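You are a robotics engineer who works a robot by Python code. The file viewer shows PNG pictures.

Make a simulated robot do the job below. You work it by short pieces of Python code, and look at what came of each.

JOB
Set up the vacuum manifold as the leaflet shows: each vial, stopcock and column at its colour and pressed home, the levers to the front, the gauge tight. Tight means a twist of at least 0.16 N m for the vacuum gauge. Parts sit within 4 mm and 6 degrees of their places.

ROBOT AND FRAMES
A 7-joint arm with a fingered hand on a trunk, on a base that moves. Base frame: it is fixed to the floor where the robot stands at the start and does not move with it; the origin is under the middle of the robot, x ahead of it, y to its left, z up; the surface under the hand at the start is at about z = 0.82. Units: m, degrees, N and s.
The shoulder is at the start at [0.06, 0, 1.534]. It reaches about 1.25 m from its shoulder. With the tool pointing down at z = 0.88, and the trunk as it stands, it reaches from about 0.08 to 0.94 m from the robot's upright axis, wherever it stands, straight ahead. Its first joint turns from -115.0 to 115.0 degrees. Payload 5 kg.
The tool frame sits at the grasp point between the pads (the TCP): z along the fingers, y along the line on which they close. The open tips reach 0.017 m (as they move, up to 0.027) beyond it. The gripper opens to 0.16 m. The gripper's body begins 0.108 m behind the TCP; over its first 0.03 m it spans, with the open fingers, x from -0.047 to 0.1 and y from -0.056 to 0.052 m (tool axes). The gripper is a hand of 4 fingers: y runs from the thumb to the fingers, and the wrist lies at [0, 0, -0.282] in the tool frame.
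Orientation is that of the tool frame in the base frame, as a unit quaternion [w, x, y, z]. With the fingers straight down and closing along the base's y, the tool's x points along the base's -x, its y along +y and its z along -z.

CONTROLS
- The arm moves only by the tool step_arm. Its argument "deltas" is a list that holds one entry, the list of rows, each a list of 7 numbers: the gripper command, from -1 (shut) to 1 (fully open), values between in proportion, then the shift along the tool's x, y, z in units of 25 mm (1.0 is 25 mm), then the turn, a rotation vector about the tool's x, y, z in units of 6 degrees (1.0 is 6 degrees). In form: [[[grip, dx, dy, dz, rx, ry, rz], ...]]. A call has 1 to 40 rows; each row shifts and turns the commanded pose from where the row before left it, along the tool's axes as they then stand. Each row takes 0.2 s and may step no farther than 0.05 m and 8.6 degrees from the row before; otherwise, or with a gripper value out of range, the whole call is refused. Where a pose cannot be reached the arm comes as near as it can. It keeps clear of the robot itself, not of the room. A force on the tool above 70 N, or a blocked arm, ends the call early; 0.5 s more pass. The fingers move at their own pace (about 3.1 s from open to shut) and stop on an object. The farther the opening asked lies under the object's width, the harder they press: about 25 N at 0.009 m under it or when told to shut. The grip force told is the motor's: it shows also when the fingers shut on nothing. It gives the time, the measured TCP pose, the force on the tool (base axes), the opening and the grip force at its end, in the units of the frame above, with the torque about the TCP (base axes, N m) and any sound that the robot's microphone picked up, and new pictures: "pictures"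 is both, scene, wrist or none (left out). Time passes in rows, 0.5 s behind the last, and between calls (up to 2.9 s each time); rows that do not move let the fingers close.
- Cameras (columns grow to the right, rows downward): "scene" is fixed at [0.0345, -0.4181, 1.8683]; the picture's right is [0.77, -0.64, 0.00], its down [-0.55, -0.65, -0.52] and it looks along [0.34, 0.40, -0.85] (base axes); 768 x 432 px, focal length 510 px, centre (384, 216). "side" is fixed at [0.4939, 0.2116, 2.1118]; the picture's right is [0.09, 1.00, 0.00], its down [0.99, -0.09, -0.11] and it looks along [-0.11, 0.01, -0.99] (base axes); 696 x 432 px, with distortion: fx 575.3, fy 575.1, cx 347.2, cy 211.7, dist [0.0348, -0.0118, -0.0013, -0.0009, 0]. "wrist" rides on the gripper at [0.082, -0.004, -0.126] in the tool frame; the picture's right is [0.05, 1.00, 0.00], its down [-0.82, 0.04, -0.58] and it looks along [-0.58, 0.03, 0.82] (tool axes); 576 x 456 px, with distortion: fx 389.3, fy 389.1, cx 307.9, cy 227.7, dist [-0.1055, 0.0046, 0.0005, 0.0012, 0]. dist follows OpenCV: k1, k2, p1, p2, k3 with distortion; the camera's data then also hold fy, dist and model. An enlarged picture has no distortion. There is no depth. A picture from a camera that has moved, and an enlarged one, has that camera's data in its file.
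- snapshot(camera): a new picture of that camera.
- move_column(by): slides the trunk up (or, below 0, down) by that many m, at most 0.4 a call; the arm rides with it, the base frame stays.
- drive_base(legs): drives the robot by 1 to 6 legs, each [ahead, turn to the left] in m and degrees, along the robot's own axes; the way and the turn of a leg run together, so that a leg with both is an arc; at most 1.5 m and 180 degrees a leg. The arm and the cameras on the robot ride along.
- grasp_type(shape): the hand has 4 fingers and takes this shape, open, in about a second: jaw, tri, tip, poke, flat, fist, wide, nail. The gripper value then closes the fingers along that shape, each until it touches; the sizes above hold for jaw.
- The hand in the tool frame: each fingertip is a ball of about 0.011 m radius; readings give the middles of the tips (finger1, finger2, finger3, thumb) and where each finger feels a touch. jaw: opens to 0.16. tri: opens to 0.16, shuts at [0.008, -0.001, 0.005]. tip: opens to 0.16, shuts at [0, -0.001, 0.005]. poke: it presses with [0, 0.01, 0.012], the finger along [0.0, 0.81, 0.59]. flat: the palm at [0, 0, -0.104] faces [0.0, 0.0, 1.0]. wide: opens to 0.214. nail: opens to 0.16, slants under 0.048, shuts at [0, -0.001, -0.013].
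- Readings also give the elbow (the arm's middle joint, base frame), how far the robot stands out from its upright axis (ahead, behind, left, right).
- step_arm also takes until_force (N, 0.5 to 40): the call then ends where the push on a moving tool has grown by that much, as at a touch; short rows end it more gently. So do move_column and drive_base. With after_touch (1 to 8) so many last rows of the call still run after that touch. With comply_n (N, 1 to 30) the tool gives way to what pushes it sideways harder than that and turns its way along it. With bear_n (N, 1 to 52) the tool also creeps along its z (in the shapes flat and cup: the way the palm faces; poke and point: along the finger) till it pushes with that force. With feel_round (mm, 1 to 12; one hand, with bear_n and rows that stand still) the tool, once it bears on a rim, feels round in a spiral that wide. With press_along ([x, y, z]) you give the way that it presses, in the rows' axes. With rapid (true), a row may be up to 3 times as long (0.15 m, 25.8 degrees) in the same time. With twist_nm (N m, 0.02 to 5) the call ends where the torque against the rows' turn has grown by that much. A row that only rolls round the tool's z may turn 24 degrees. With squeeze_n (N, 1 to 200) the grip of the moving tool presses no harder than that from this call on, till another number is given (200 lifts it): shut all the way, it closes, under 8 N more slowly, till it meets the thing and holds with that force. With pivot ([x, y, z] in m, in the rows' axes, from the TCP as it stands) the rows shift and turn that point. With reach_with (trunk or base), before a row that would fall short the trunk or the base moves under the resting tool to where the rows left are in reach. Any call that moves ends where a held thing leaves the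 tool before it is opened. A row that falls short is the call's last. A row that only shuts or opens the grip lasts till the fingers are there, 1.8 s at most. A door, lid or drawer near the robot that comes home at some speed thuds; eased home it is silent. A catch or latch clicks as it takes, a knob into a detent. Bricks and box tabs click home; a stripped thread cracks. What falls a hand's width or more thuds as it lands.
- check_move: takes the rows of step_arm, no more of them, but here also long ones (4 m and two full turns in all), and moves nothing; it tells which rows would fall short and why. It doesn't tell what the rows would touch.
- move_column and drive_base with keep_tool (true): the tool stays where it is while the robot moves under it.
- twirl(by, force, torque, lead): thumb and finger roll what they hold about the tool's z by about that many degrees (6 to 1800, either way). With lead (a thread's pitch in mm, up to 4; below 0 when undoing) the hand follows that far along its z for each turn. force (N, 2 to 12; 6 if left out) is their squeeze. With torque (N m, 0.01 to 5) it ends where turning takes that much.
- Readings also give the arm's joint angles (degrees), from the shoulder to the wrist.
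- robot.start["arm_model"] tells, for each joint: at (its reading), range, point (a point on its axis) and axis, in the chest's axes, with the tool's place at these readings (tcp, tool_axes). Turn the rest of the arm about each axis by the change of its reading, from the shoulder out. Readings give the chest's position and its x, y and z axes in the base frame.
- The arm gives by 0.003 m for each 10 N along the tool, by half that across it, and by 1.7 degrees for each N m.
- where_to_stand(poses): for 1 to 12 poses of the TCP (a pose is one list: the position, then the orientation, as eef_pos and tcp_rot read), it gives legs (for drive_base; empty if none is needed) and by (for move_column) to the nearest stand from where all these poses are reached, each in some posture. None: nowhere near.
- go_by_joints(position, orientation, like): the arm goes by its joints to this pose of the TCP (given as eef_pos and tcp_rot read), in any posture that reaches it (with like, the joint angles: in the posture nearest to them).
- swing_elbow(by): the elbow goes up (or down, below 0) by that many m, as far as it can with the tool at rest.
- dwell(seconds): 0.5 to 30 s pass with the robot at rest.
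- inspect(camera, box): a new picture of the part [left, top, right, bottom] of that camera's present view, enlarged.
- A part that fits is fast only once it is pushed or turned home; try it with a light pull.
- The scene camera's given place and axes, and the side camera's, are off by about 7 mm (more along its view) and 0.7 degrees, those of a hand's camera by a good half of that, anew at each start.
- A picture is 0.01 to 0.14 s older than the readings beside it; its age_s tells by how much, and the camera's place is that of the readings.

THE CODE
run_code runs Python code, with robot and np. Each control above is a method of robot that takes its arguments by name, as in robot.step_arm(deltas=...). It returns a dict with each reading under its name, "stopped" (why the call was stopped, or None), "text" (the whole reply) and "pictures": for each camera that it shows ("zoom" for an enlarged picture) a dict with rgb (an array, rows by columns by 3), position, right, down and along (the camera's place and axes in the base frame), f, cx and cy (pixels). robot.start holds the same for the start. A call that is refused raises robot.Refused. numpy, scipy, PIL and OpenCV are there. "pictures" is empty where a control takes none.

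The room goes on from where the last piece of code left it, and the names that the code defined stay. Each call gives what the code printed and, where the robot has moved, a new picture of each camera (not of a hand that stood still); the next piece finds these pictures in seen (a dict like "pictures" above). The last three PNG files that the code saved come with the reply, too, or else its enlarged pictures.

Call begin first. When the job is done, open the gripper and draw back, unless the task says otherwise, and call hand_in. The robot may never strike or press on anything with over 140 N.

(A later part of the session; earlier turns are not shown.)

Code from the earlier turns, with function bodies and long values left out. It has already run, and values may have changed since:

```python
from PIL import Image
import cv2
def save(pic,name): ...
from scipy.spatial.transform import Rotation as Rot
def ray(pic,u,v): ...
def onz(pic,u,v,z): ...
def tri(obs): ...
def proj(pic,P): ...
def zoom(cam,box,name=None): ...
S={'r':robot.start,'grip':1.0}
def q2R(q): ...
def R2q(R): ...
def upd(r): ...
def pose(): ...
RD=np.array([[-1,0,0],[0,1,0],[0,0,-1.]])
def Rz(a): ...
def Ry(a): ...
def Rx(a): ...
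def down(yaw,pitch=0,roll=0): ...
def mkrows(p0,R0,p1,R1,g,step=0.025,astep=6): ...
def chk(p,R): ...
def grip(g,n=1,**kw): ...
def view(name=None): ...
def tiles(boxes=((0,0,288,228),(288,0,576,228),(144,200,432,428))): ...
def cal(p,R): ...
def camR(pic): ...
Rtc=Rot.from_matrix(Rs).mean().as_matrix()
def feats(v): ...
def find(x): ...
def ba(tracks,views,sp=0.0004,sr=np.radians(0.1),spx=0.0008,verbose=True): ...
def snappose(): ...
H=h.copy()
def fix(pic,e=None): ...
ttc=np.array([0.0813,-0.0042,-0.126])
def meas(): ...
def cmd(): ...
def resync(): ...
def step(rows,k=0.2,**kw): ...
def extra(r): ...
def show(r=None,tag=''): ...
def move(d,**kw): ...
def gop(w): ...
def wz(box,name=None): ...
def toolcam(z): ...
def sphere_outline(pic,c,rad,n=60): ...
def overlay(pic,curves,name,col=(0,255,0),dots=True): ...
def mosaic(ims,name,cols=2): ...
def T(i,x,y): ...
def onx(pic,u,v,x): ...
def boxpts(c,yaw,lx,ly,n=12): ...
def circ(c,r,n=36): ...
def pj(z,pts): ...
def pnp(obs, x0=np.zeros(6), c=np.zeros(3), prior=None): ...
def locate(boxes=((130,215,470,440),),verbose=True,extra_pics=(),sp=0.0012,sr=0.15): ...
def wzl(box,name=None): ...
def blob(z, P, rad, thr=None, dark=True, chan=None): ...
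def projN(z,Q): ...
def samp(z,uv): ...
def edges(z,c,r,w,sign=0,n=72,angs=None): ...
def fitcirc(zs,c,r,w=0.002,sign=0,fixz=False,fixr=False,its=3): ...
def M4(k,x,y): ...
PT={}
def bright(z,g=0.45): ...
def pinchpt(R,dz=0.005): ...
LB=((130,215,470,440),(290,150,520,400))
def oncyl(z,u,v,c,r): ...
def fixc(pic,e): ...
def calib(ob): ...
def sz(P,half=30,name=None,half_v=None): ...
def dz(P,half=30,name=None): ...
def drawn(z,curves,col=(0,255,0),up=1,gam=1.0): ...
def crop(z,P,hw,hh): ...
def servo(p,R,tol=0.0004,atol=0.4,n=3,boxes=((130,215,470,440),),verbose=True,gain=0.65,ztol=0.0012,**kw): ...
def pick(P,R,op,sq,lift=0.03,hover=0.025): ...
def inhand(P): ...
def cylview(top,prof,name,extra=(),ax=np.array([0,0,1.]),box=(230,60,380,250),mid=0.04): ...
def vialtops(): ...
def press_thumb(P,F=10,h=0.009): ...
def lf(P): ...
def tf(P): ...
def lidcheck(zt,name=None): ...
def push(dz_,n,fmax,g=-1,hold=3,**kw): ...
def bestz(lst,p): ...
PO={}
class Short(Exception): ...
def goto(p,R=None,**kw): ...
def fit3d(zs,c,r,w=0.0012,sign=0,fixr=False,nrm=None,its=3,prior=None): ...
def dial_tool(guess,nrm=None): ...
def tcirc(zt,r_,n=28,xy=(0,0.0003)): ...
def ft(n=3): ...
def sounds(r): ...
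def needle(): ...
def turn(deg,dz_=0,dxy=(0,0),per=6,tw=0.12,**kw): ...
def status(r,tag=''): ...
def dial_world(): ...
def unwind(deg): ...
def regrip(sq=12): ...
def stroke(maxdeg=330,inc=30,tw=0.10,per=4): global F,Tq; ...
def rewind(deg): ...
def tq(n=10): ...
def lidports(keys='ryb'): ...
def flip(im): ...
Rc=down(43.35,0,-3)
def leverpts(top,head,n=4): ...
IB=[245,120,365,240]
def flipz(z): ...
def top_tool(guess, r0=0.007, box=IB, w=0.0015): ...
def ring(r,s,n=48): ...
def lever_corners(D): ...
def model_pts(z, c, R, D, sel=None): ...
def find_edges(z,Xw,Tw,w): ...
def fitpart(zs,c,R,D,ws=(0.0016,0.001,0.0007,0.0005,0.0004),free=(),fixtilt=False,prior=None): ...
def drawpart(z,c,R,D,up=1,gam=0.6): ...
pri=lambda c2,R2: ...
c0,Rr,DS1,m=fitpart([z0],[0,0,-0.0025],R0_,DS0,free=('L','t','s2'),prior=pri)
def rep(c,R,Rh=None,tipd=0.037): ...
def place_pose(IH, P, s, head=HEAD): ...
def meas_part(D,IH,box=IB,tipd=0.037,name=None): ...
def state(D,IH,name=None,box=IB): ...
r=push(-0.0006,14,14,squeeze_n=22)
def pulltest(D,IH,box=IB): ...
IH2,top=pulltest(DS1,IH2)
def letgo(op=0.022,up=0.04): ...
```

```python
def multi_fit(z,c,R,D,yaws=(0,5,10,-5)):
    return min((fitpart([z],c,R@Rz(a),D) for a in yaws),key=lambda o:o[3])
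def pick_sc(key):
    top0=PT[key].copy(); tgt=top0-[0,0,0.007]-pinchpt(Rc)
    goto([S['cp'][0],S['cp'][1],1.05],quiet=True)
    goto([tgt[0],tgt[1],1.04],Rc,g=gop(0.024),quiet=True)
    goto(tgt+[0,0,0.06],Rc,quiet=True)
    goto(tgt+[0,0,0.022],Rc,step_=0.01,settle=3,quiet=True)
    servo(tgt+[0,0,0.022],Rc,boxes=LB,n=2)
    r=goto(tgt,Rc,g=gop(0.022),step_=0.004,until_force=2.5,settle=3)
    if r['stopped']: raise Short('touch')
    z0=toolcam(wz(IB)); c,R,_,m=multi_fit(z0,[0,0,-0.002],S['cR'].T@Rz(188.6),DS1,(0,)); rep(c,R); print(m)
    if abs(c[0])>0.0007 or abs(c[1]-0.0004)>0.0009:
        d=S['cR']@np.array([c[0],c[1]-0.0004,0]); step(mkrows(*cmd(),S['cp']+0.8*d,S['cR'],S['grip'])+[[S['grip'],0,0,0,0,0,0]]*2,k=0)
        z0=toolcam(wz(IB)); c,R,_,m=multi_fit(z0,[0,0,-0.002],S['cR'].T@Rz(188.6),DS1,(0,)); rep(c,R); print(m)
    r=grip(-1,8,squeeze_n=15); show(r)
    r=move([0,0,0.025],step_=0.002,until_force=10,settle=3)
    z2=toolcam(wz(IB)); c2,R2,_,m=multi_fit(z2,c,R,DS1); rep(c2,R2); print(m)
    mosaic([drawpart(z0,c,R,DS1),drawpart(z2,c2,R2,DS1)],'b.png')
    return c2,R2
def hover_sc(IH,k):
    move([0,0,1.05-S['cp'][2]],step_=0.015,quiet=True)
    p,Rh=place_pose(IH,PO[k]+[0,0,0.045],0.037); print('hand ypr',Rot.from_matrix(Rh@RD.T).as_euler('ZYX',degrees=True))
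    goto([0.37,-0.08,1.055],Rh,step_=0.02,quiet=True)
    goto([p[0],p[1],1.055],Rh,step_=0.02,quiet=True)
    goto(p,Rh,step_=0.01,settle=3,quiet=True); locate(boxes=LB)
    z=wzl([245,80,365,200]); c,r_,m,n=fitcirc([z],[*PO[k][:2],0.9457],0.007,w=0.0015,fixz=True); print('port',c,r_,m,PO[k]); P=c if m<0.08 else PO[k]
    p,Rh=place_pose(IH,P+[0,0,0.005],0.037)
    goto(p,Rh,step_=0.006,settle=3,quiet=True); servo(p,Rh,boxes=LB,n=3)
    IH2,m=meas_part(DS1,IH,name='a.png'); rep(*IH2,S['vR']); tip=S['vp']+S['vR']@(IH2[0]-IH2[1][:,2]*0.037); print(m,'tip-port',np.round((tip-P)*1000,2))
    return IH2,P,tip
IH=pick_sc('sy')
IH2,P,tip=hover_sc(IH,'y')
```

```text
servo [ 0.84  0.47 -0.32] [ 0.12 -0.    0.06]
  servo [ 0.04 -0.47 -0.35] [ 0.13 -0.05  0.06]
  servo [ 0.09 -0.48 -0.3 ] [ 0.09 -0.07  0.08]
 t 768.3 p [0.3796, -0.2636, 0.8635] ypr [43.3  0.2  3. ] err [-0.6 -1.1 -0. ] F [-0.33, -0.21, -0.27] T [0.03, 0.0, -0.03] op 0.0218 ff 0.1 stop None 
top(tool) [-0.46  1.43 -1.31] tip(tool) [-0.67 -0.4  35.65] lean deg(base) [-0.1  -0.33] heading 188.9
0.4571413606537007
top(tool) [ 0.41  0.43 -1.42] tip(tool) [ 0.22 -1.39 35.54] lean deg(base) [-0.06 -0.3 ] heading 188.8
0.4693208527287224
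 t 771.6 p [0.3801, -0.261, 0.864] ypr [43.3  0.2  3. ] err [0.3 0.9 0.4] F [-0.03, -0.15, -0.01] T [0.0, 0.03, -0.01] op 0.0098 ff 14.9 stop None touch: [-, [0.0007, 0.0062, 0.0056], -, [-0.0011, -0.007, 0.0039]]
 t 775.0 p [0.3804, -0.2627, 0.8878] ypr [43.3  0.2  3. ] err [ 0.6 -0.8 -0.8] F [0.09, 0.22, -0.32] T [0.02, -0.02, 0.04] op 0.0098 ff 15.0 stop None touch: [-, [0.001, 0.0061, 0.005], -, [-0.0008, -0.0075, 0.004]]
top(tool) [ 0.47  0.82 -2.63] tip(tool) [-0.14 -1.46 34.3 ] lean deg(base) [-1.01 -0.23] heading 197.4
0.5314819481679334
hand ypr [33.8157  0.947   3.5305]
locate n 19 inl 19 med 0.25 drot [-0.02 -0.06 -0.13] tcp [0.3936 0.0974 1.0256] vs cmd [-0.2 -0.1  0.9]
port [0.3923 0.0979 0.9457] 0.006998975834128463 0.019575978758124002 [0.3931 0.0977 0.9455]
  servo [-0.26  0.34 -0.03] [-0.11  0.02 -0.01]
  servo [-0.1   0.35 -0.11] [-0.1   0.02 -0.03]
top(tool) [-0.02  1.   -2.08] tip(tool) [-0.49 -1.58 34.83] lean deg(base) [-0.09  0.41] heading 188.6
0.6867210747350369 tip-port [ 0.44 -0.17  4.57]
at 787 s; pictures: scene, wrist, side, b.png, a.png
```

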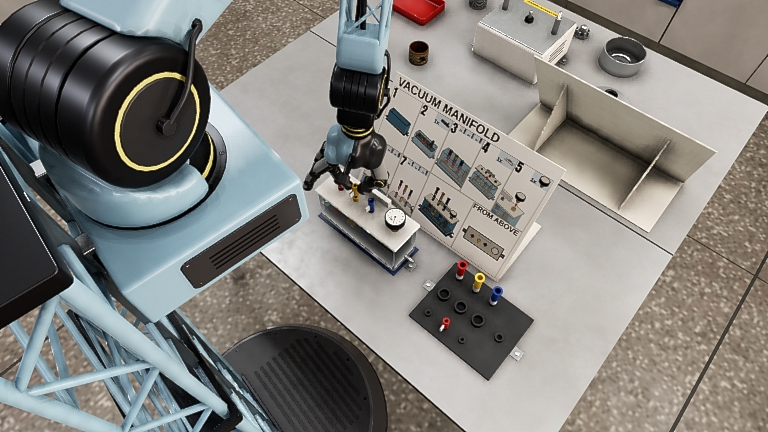

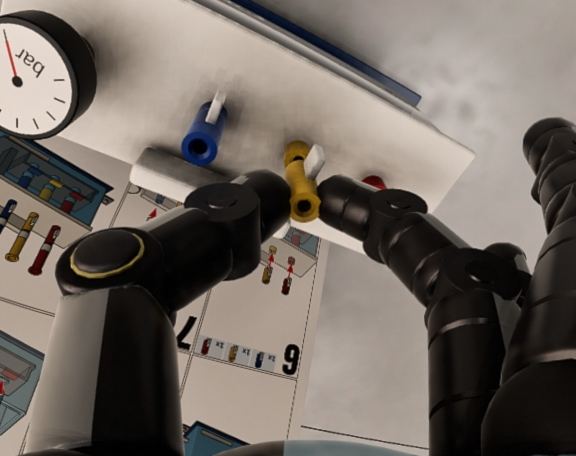

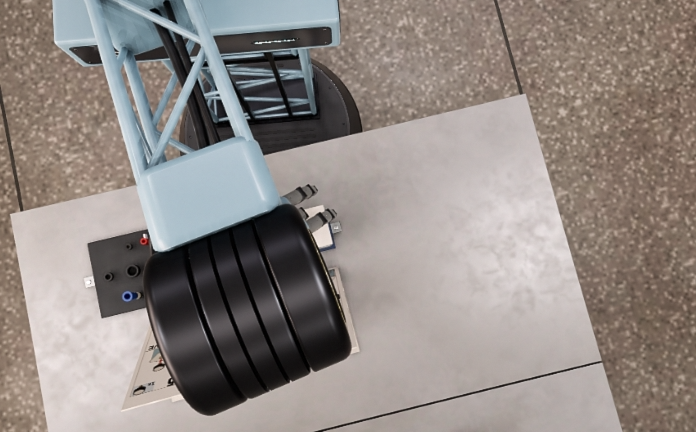

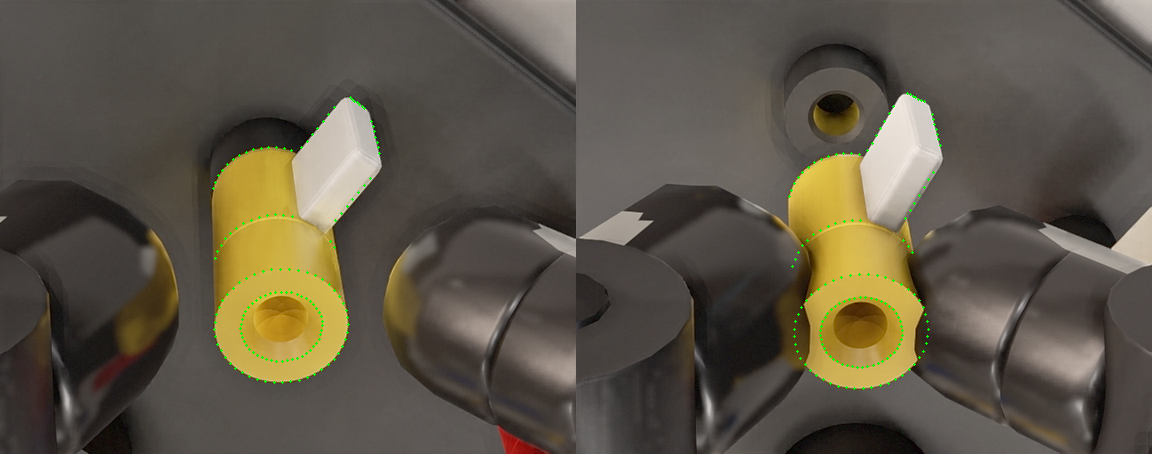

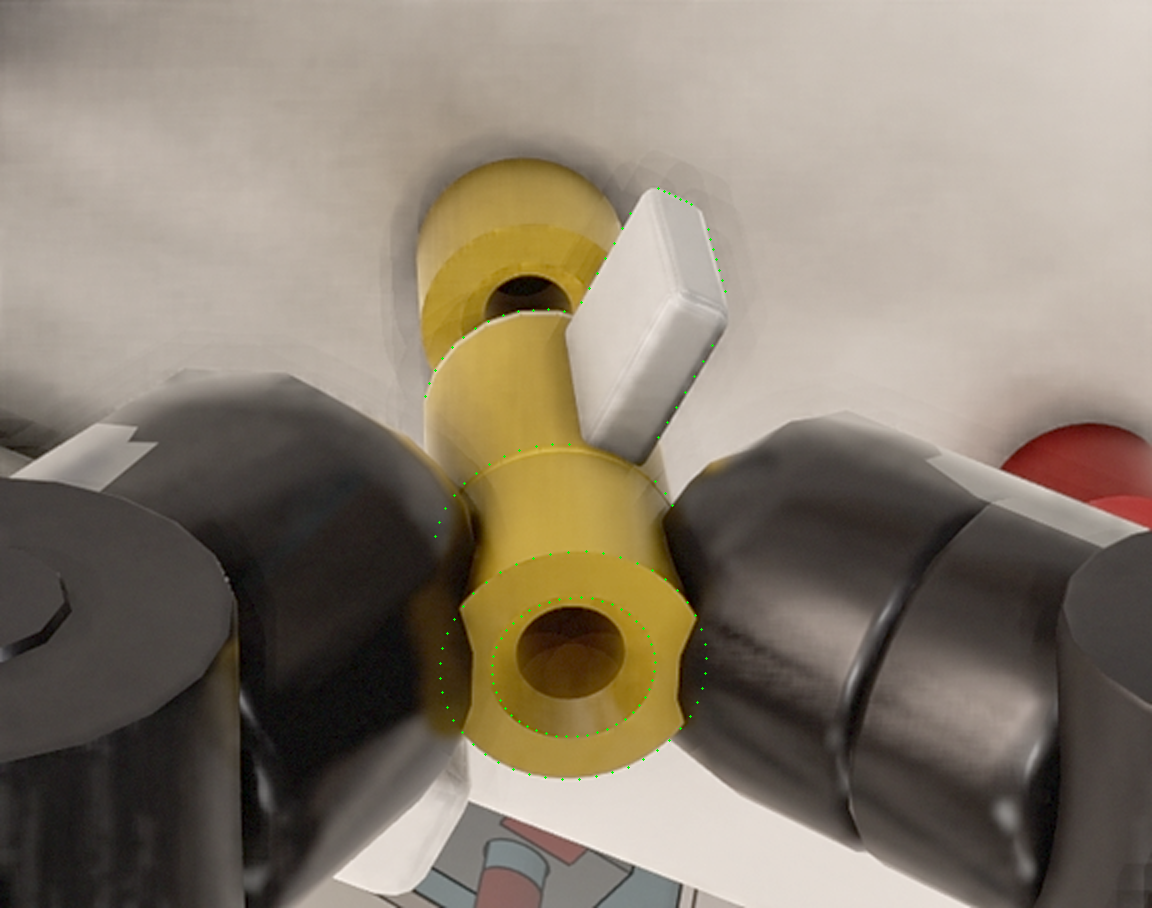

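```python
def insert(D,IH2,P,tip,depth,box=IB,fmax=10):
    d=P-tip
    r=move([0.5*d[0],0.5*d[1],d[2]-depth],step_=0.0008,until_force=3,settle=2); snd=sounds(r)
    IH3,top=state(D,IH2,box=box)
    return IH3,top,r
IH3,top,r=insert(DS1,IH2,P,tip,0.0072)
if top[2]<0.9775:
    r=push(-0.0007,12,10,squeeze_n=18)
    IH3,top=state(DS1,IH3,'a.png')
    push(0.0012,5,-5); push(0.0004,10,1.0); IH3,top=state(DS1,IH3)
    letgo()
```

```text
t 790.2 p [0.3929, 0.0981, 0.9728] ypr [33.9  0.9  3.7] err [ 0.   0.8 -0.6] F [0.3, 0.12, 0.18] T [-0.01, -0.02, -0.01] op 0.0094 ff 14.7 stop None touch: [-, [-0.0007, 0.0067, 0.0047], -, [-0.0015, -0.0065, 0.0043]]
top [392.42  98.85 975.49] in hand [-0.   1.4 -2. ] lean [-0.3  1.3] heading 188.4 fit 0.73
  cmd z 0.9725 z 0.9711 F [0.15, -1.28, 0.67] T [0.01, 0.02, -0.01]  heard: snap
  cmd z 0.9718 z 0.9711 F [0.57, -1.26, 1.23] T [0.0, 0.02, -0.02]  
  cmd z 0.9711 z 0.9709 F [0.98, -1.33, 3.07] T [0.04, -0.01, 0.0]  
  cmd z 0.9704 z 0.9711 F [0.18, -1.0, 5.33] T [-0.03, 0.04, 0.0]  
  cmd z 0.9697 z 0.9711 F [0.1, -1.06, 5.52] T [0.04, 0.01, -0.01]  
  cmd z 0.969 z 0.9707 F [0.08, -0.47, 8.33] T [0.03, 0.01, -0.01]  
  cmd z 0.9683 z 0.9707 F [-0.01, -0.66, 8.27] T [0.0, 0.01, 0.01]  
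  cmd z 0.9676 z 0.9706 F [0.14, -0.61, 8.99] T [0.0, 0.01, -0.03]  
  cmd z 0.9669 z 0.9702 F [0.19, -0.68, 11.82] T [0.03, 0.02, 0.03]  
top [392.12  98.92 974.7 ] in hand [ 0.   1.5 -3.6] lean [-0.1  0.3] heading 189.0 fit 0.56
  cmd z 0.9681 z 0.9704 F [1.16, -2.23, 9.76] T [0.03, -0.01, 0.0]  
  cmd z 0.9693 z 0.9706 F [0.58, -1.18, 6.74] T [0.03, 0.03, 0.01]  
  cmd z 0.9705 z 0.9707 F [-0.11, -0.32, 4.16] T [0.03, 0.02, -0.01]  
  cmd z 0.9709 z 0.9711 F [-0.34, -0.9, 0.83] T [0.03, 0.01, -0.04]  
  cmd z 0.9713 z 0.971 F [-0.31, -0.76, 1.26] T [0.0, 0.03, -0.02]  
  cmd z 0.9717 z 0.971 F [-0.27, -0.37, 1.27] T [0.0, -0.01, 0.02]  
  cmd z 0.9721 z 0.9711 F [-0.28, -0.58, 0.93] T [0.02, -0.01, -0.01]  
  cmd z 0.9725 z 0.9719 F [0.02, -0.29, -1.92] T [0.06, -0.04, -0.02]  
top [392.39  99.03 975.03] in hand [ 0.1  1.1 -2.5] lean [-0.1 -0.2] heading 189.0 fit 0.63
  cmd z 0.9721 z 0.9717 F [0.41, 0.63, -0.24] T [0.01, 0.0, -0.02]  
 t 809.2 p [0.3926, 0.099, 0.9718] ypr [33.9  0.9  3.7] err [-0.3  1.5 -0.3] F [0.02, 0.06, 0.53] T [-0.02, -0.03, -0.01] op 0.0217 ff 0.0 stop None 
 t 811.4 p [0.3918, 0.0991, 1.012] ypr [33.9  0.9  3.7] err [-1.1  1.6 -0.1] F [-0.17, -0.05, 0.44] T [0.0, 0.0, 0.0] op 0.0217 ff 0.1 stop None
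at 811 s; pictures: scene, wrist, side, a.png
```

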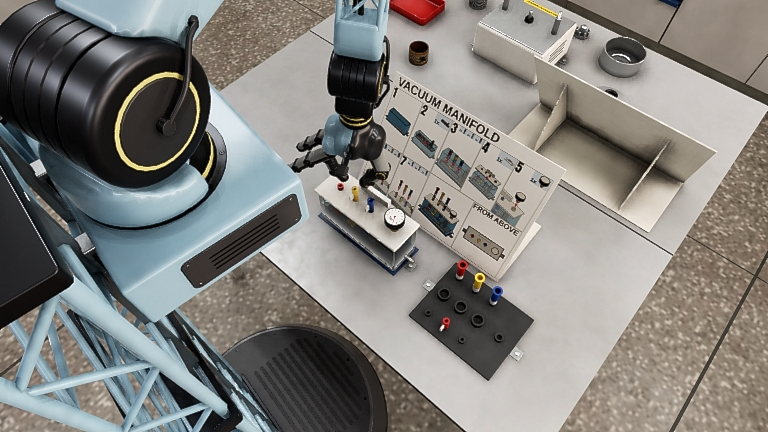

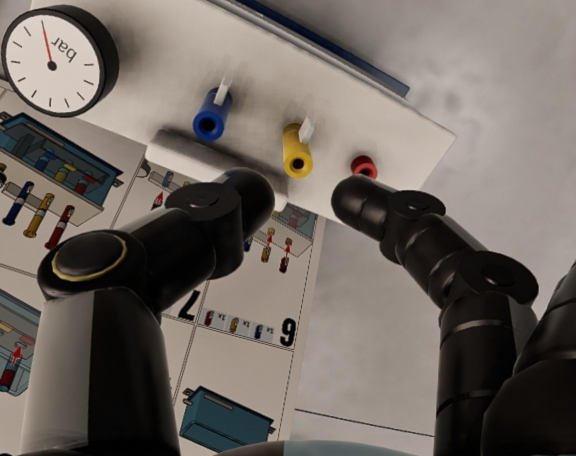

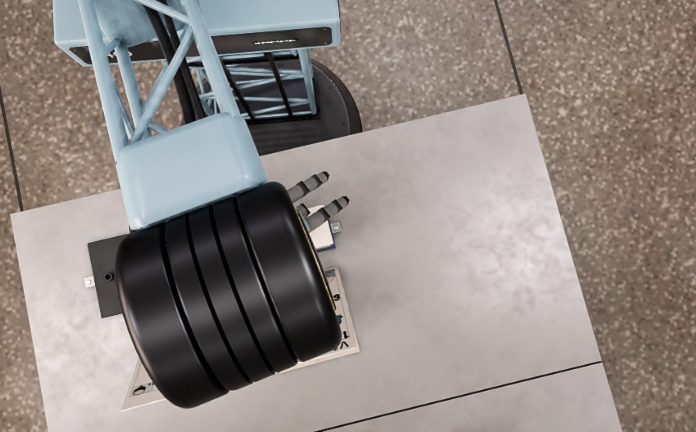

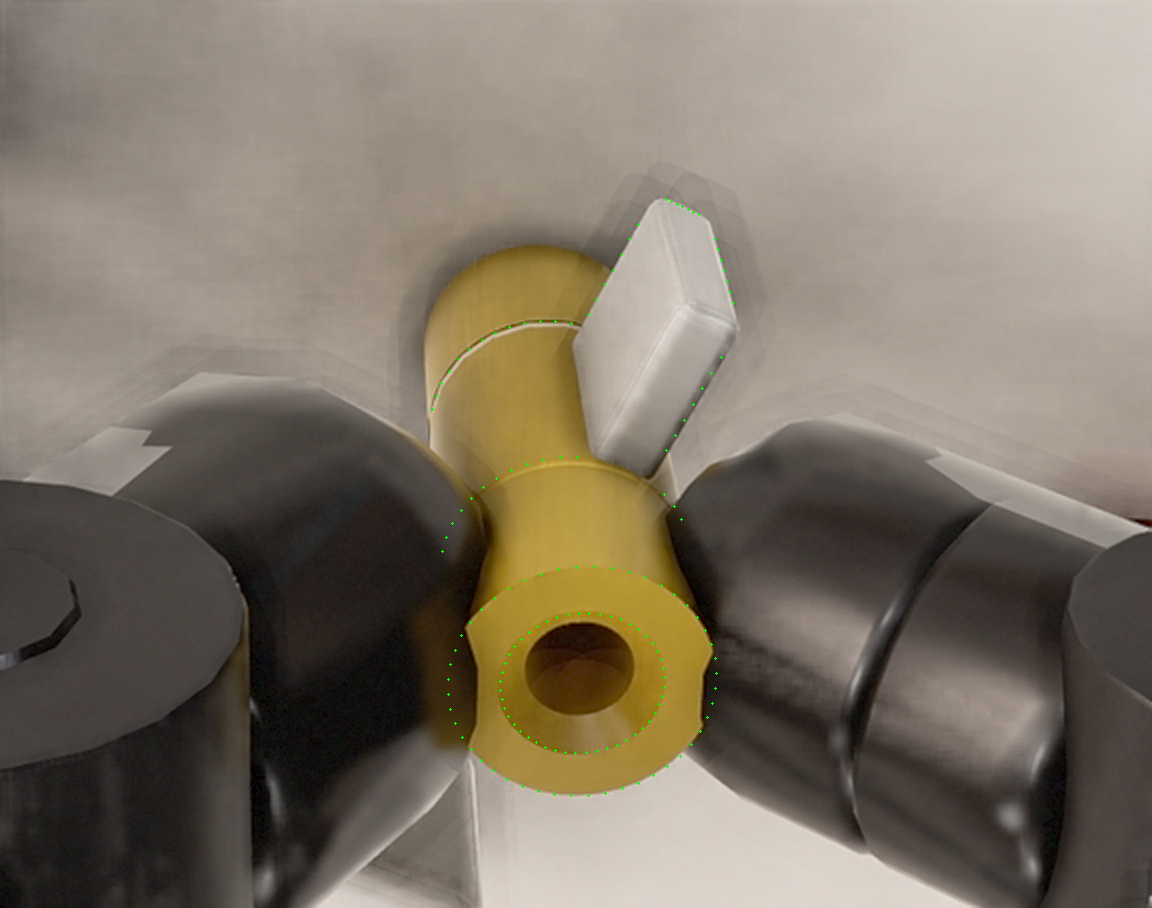

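```python
PO['r']=PO['r']+[-0.0007,0.001,0]
LB=((130,215,470,440),(290,150,520,400),(150,230,330,430))
IH=pick_sc('sr')
IH2,P,tip=hover_sc(IH,'r')
z=wzl(IB); c,r_,m,n=fitcirc([z],P,0.007,w=0.001,fixz=True,fixr=True); print('port now',c,m,n,P)
```

```text
servo [-0.55 -0.62 -0.89] [ 0.15 -0.01  0.03]
  servo [-0.22 -0.43 -1.11] [ 0.17 -0.03  0.03]
  servo [ 0.56 -0.16 -1.26] [ 0.26 -0.07  0.18]
 t 822.0 p [0.3727, -0.2182, 0.8625] ypr [43.2 -0.2  3.1] err [-1.  -0.1 -1. ] F [0.04, 0.36, -0.14] T [-0.01, -0.01, 0.02] op 0.0214 ff 0.1 stop None 
top(tool) [-0.14  0.9  -2.22] tip(tool) [-0.11 -0.94 34.74] lean deg(base) [ 0.12 -0.12] heading 188.9
0.4920826107697461
 t 824.8 p [0.3725, -0.2184, 0.8625] ypr [43.2 -0.2  3.1] err [-1.  -0.3 -0.8] F [-0.04, 0.13, -0.14] T [0.02, 0.03, 0.01] op 0.0093 ff 15.3 stop None touch: [-, [0.0006, 0.0058, 0.0054], -, [-0.0009, -0.007, 0.0038]]
 t 828.2 p [0.3735, -0.2183, 0.8877] ypr [43.2 -0.2  3.1] err [ 0.  -0.2 -0.6] F [-0.46, -0.04, 0.0] T [0.02, -0.02, 0.01] op 0.0093 ff 15.4 stop None touch: [-, [0.0009, 0.0054, 0.0059], -, [-0.001, -0.0068, 0.0053]]
top(tool) [-0.26  0.29 -3.16] tip(tool) [-0.47 -1.96 33.77] lean deg(base) [-0.61  0.03] heading 197.1
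0.5395688728972077
hand ypr [34.0712  0.3374  3.4836]
locate: too few 0
port [0.3855 0.1435 0.9457] 0.007011181222526038 0.0214612499739638 [0.3861 0.1433 0.9462]
no fix
top(tool) [-0.78  0.51 -2.55] tip(tool) [-0.8  -2.02 34.37] lean deg(base) [-0.59  0.91] heading 197.9
0.7420067342162536 tip-port [ -11.67 -361.21  -93.36]
port now [0.3847 0.1436 0.9457] 0.02468235103277039 47 [0.3855 0.1435 0.9457]
at 839 s; pictures: scene, wrist, side, b.png, a.png
```

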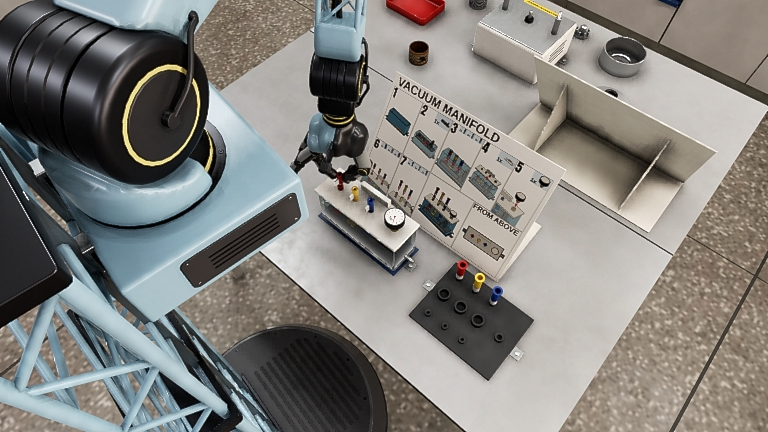

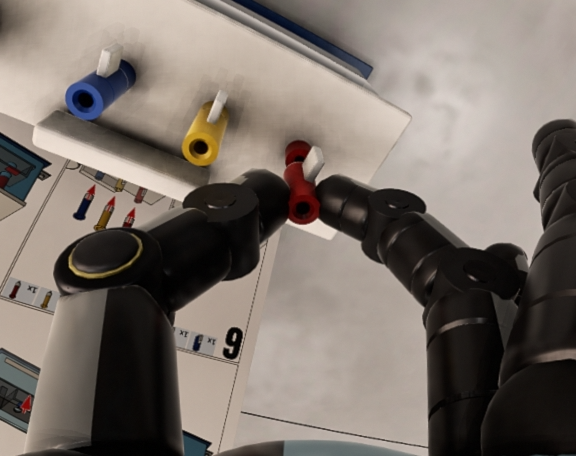

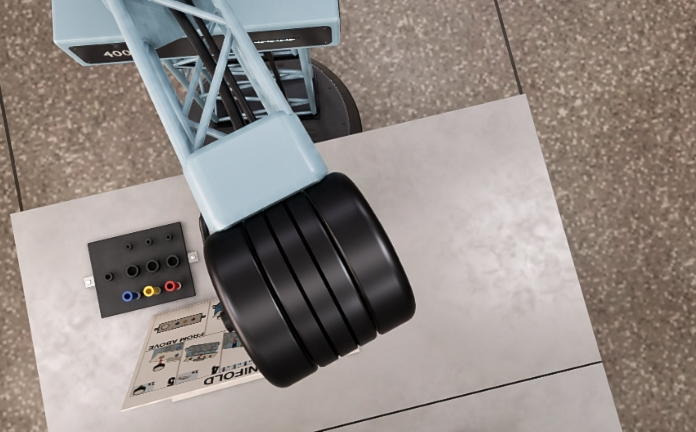

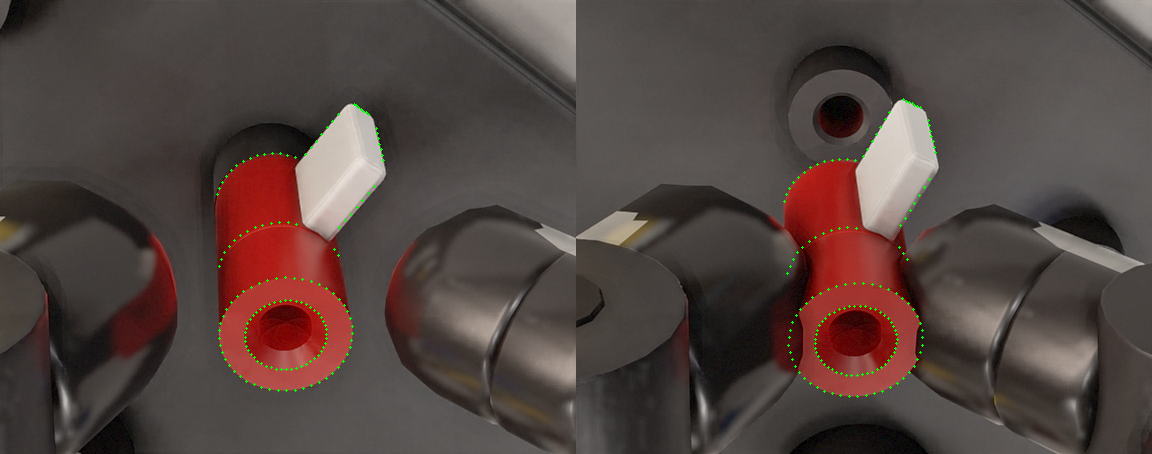

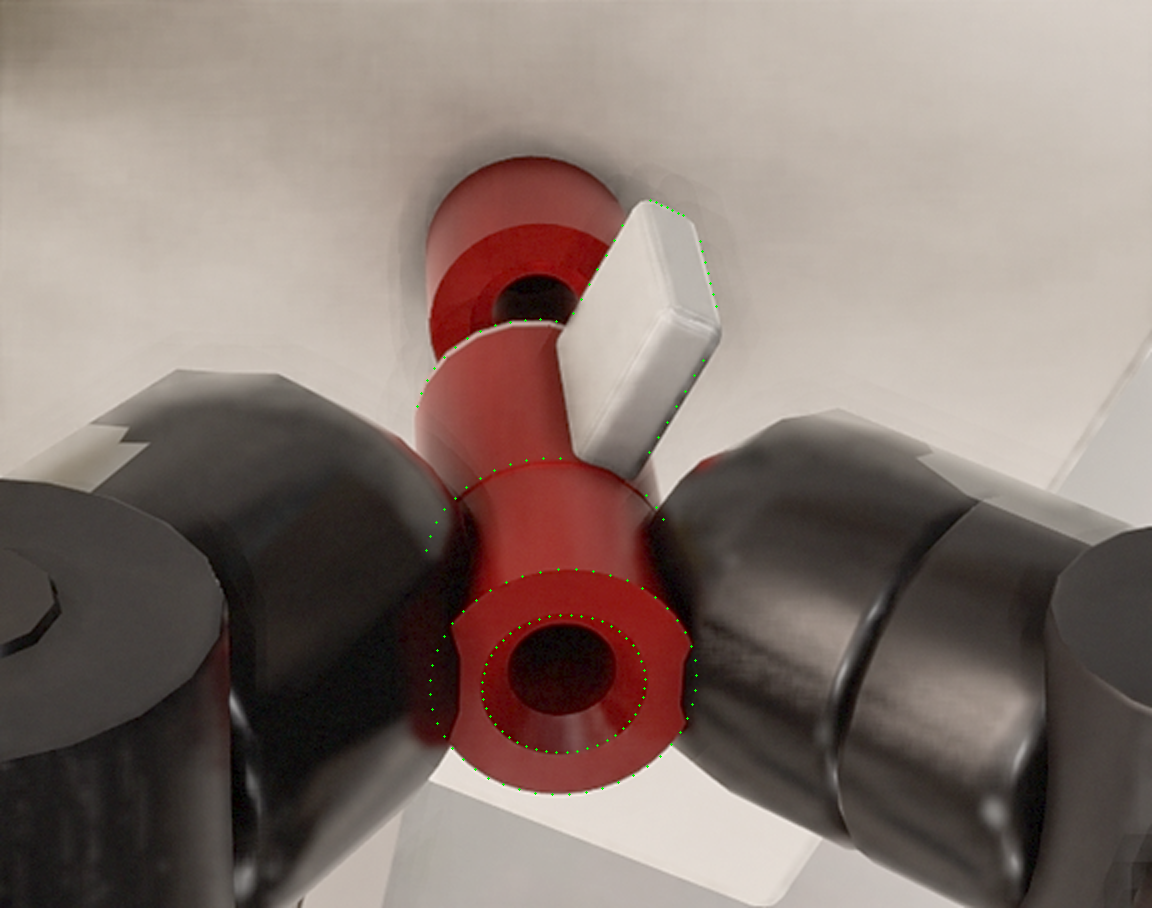

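```python
_locate=locate
def locate(boxes=LB,verbose=True,**kw):
    e=_locate(boxes=boxes,verbose=verbose,**kw)
    if not e.any(): S['vp'],S['vR']=snappose()
    return e
LB=((130,215,470,440),(290,150,520,400),(0,120,220,330))
def rel(D,IH,P,tipd=0.037,box=IB,name=None,r0=0.007):
    locate(boxes=LB); zt=zoom('wrist',box); z=fix(zt,S['E']); 
    c,r_,m,n=fitcirc([z],P,r0,w=0.0012,fixz=True,fixr=True)
    cc,R,_,m2=fitpart([toolcam(z)],IH[0],IH[1],D,ws=(0.001,0.0007,0.0005,0.0004))
    # tool pose that belongs to this very picture
    Rm=Rtc@Rot.from_rotvec(H[:3]).as_matrix(); tm=ttc+Rtc@H[3:]; Rh=camR(z)@Rm.T; ph=z['position']-Rh@tm
    tip=ph+Rh@(cc-R[:,2]*tipd); Rw=Rh@R
    print('socket',np.round(c*1000,2),round(m,3),n,'tip-socket',np.round((tip-c)*1000,2),'lean',np.round(np.degrees(Rw[:2,2]),1),'heading',round(np.degrees(np.arctan2(Rw[1,0],Rw[0,0]))%360,1),round(m2,2))
    if name:
        im=drawpart(toolcam(z),cc,R,D,up=2)
        for q in projN(z,np.array(circ(c,r0))): cv2.circle(im,(int(q[0]*2+.5),int(q[1]*2+.5)),1,(0,255,255),-1)
        Image.fromarray(im).save(name)
    return (cc,R),c,tip
IH2,P,tip=rel(DS1,IH2,P)
for i in range(3):
    d=P-tip
    if np.linalg.norm(d[:2])<0.0005: break
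    step(mkrows(*cmd(),S['cp']+[0.7*d[0],0.7*d[1],0],S['cR'],-1)+[[-1,0,0,0,0,0,0]]*2,k=0)
    IH2,P,tip=rel(DS1,IH2,P,name='a.png')
```

```text
locate n 19 inl 13 med 0.6 drot [ 0.03 -0.06 -0.11] tcp [0.3859 0.1426 0.9848] vs cmd [ 0.4 -0.8  0.3]
socket [385.11 143.54 945.7 ] 0.02 45 tip-socket [ 1.12 -0.67  4.79] lean [0.1 0.6] heading 188.7 0.81
locate n 21 inl 16 med 0.54 drot [0.04 0.01 0.02] tcp [0.3844 0.1423 0.9847] vs cmd [-0.2 -1.5  0.3]
socket [384.94 143.4  945.7 ] 0.017 44 tip-socket [-0.11 -0.8   4.6 ] lean [0.1 0.8] heading 188.4 0.71
locate n 19 inl 14 med 0.51 drot [ 0.04 -0.02  0.01] tcp [0.3846 0.1425 0.9845] vs cmd [-0.1 -1.9  0. ]
socket [385.03 143.33 945.7 ] 0.022 41 tip-socket [ 0.02 -0.51  4.21] lean [0.1 0.8] heading 188.5 0.77
locate n 13 inl 10 med 0.69 drot [ 0.03 -0.03 -0.06] tcp [0.3846 0.1433 0.9844] vs cmd [-0.1 -1.4 -0.1]
socket [384.92 143.44 945.7 ] 0.018 42 tip-socket [0.13 0.12 4.26] lean [0.  0.8] heading 188.2 0.76
at 841 s; pictures: scene, wrist, side, a.png
```

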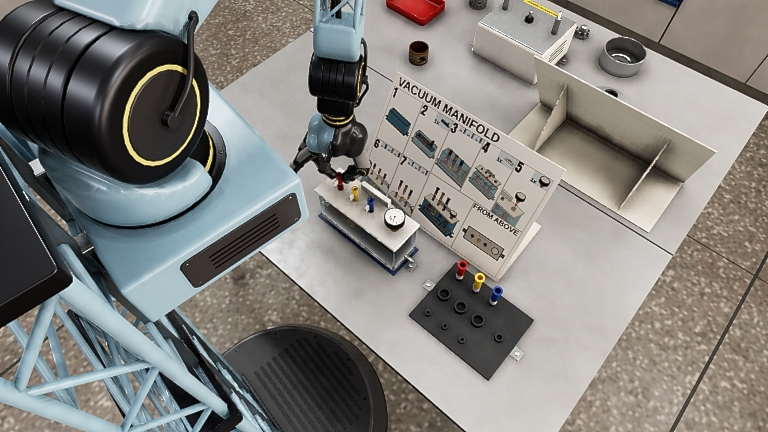

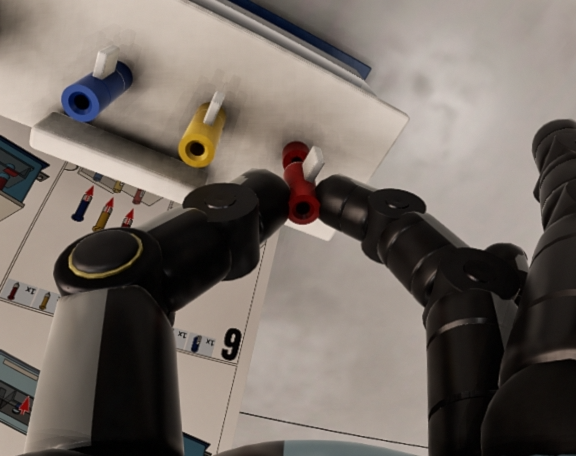

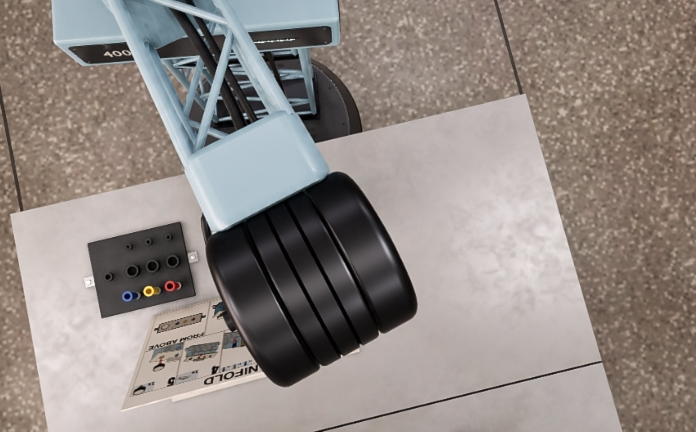

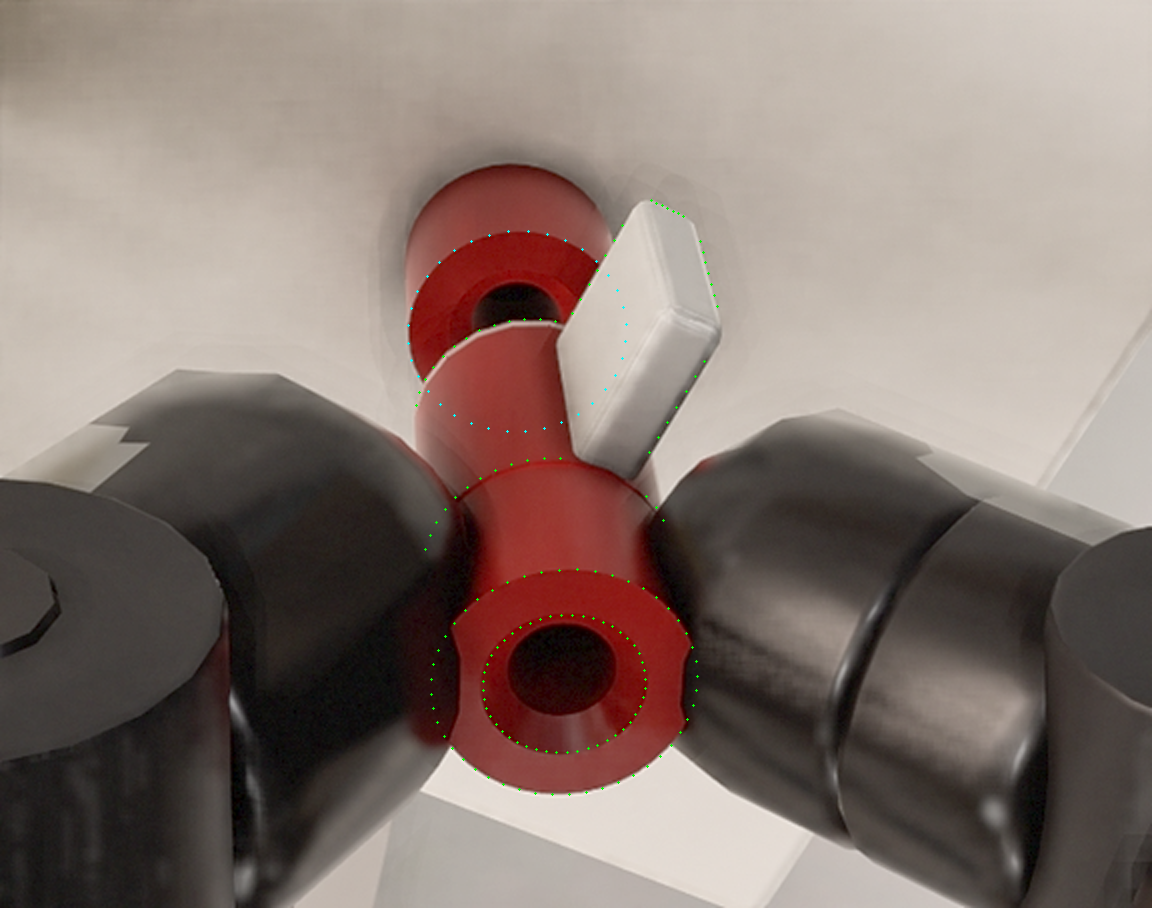

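```python
IH3,top,r=insert(DS1,IH2,P,tip,0.0072)
if top[2]<0.9775:
    r=push(-0.0007,12,10,squeeze_n=18)
    IH3,top=state(DS1,IH3,'a.png')
    push(0.0012,5,-5); push(0.0004,10,0.7); IH3,top=state(DS1,IH3)
    letgo()
```

```text
t 844.9 p [0.3853, 0.1447, 0.9734] ypr [33.8  0.6  3.4] err [0.7 0.  0.4] F [0.29, -0.91, 0.27] T [-0.04, -0.05, 0.01] op 0.0097 ff 15.5 stop None touch: [-, [-0.0004, 0.0057, 0.0047], -, [0.0002, -0.0068, 0.0052]]
top [385.04 145.16 975.72] in hand [-0.8  0.6 -2.6] lean [-0.3  2.3] heading 188.0 fit 0.72
  cmd z 0.9724 z 0.971 F [0.11, -0.91, 0.2] T [0.0, 0.01, 0.02]  
  cmd z 0.9717 z 0.9705 F [0.56, -1.6, 1.89] T [-0.03, -0.01, -0.03]  heard: snap
  cmd z 0.971 z 0.9705 F [0.54, -2.59, 2.35] T [-0.01, -0.03, -0.02]  
  cmd z 0.9703 z 0.9717 F [0.6, -1.68, 3.33] T [-0.04, -0.02, 0.02]  
  cmd z 0.9696 z 0.9714 F [1.43, -2.65, 5.71] T [-0.04, -0.03, 0.02]  
  cmd z 0.9689 z 0.9714 F [1.42, -2.89, 5.74] T [-0.04, 0.01, -0.03]  
  cmd z 0.9682 z 0.969 F [1.87, -2.8, 9.07] T [-0.04, -0.02, 0.01]  
  cmd z 0.9675 z 0.9687 F [1.87, -2.87, 11.47] T [-0.05, -0.01, 0.02]  
top [385.35 144.63 974.45] in hand [-0.8  0.7 -4. ] lean [-0.2  1.7] heading 188.4 fit 0.75
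  cmd z 0.9687 z 0.9691 F [1.85, -2.54, 7.29] T [-0.07, -0.02, 0.0]  
  cmd z 0.9699 z 0.9693 F [1.73, -2.62, 4.02] T [-0.02, 0.02, 0.02]  
  cmd z 0.9703 z 0.9693 F [1.7, -2.82, 4.28] T [0.0, -0.02, -0.01]  
  cmd z 0.9707 z 0.9693 F [1.59, -2.98, 4.38] T [-0.03, -0.03, 0.03]  
  cmd z 0.9711 z 0.9694 F [1.88, -2.92, 3.96] T [-0.02, -0.05, 0.0]  
  cmd z 0.9715 z 0.9721 F [1.48, -2.85, 1.06] T [0.03, -0.06, 0.02]  
  cmd z 0.9719 z 0.972 F [1.6, -2.79, 1.18] T [-0.01, -0.05, 0.01]  
  cmd z 0.9723 z 0.9723 F [0.94, -2.07, -1.5] T [0.01, 0.03, -0.01]  
top [385.1  144.66 974.5 ] in hand [-0.6  0.5 -2.9] lean [-0.1  1.4] heading 188.1 fit 0.74
  cmd z 0.9719 z 0.9723 F [-0.36, -1.21, -0.35] T [-0.01, -0.03, 0.0]  
  cmd z 0.9715 z 0.972 F [-0.12, -1.03, 1.68] T [-0.01, 0.01, -0.04]  
 t 864.0 p [0.3843, 0.1441, 0.9702] ypr [34.   0.6  3.5] err [-0.5 -0.6 -1.3] F [-0.09, -0.17, 1.12] T [-0.05, 0.03, 0.0] op 0.0215 ff 0.0 stop None 
 t 866.2 p [0.3849, 0.145, 1.0104] ypr [34.   0.6  3.5] err [ 0.1  0.3 -1.1] F [-0.38, -0.45, 0.55] T [-0.01, 0.02, 0.03] op 0.0215 ff 0.0 stop None
at 866 s; pictures: scene, wrist, side, a.png
```

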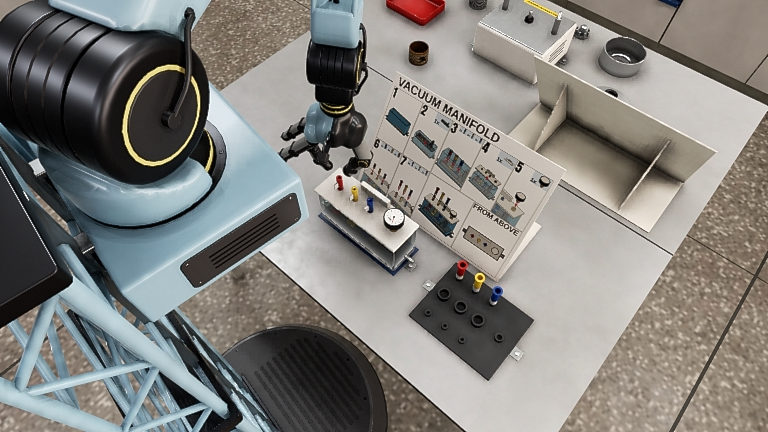

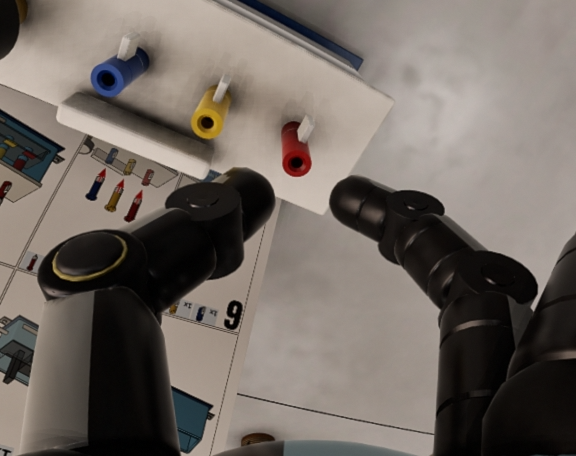

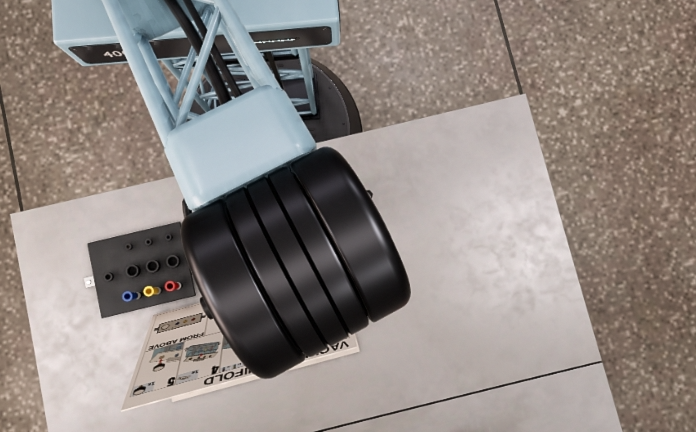

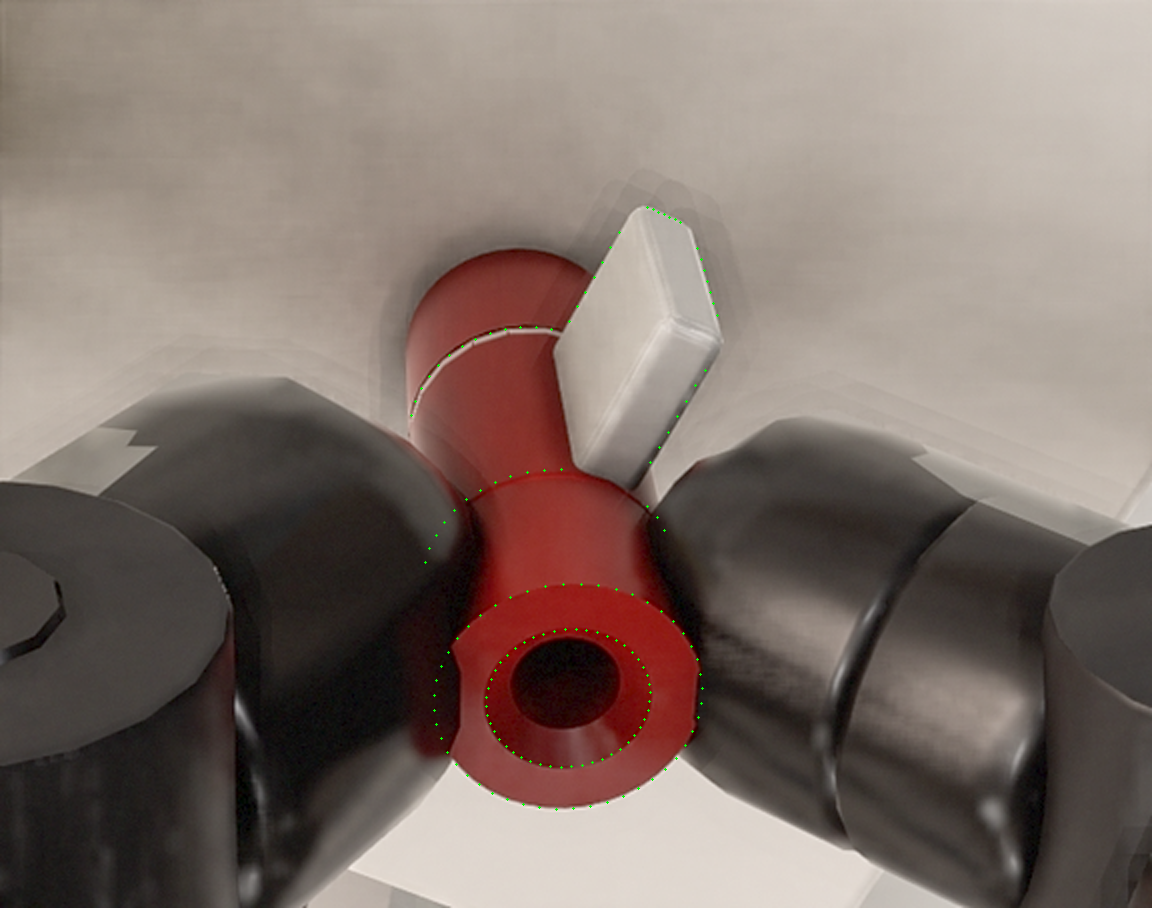

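```python
def scviews(zh=1.045):
    out=[]
    for p,R in [([0.385,0.095,zh],down(8.35)),([0.395,0.07,zh],down(42)),([0.385,0.12,zh],down(-25))]:
        goto(p,R,g=1.0,settle=3,quiet=True); locate(boxes=LB,verbose=False); out.append([wzl([160,60,340,220]),wzl([270,60,450,220])])
    return out
move([0,0,0.035],quiet=True)
LVs=scviews()
SC={}; ims=[]
DSf=dict(DS1); DSf['L']=0.017; DSf['t']=0.0041; DSf['s2']=0.0263
for k,g in (('r',[0.385,0.1438,0.9748]),('y',[0.392,0.099,0.9748]),('b',[0.3988,0.0545,0.9748])):
    zs=[bestz(l,np.array(g)-[0,0,0.015]) for l in LVs]
    c,R,_,m=fitpart(zs,g,Rz(188.6),DSf); SC[k]=c
    print(k,np.round(c*1000,2),tf(c),'lean',np.round(np.degrees(R[:2,2]),1),'heading',round(np.degrees(np.arctan2(R[1,0],R[0,0]))%360,1),round(m,2))
    ims+=[drawpart(crop(zz,c-[0,0,0.015],90,100),c,R,DSf,up=2) for zz in zs]
mosaic(ims,'a.png',3)
d=SC['r']-SC['b']; print('lid yaw',np.degrees(np.arctan2(-d[0],d[1])))
```

```text
r [384.55 143.66 975.32] [ -1.   75.9 975.3] lean [-0.3 -0.1] heading 187.9 0.76
y [391.11  99.21 975.31] [ -1.   31.  975.3] lean [-0.5 -0. ] heading 187.9 0.72
b [397.7   54.85 975.26] [ -0.9 -13.9 975.3] lean [-0.5  0. ] heading 188.8 0.73
lid yaw 8.419677446820883
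at 874 s; pictures: scene, wrist, side, a.png
```

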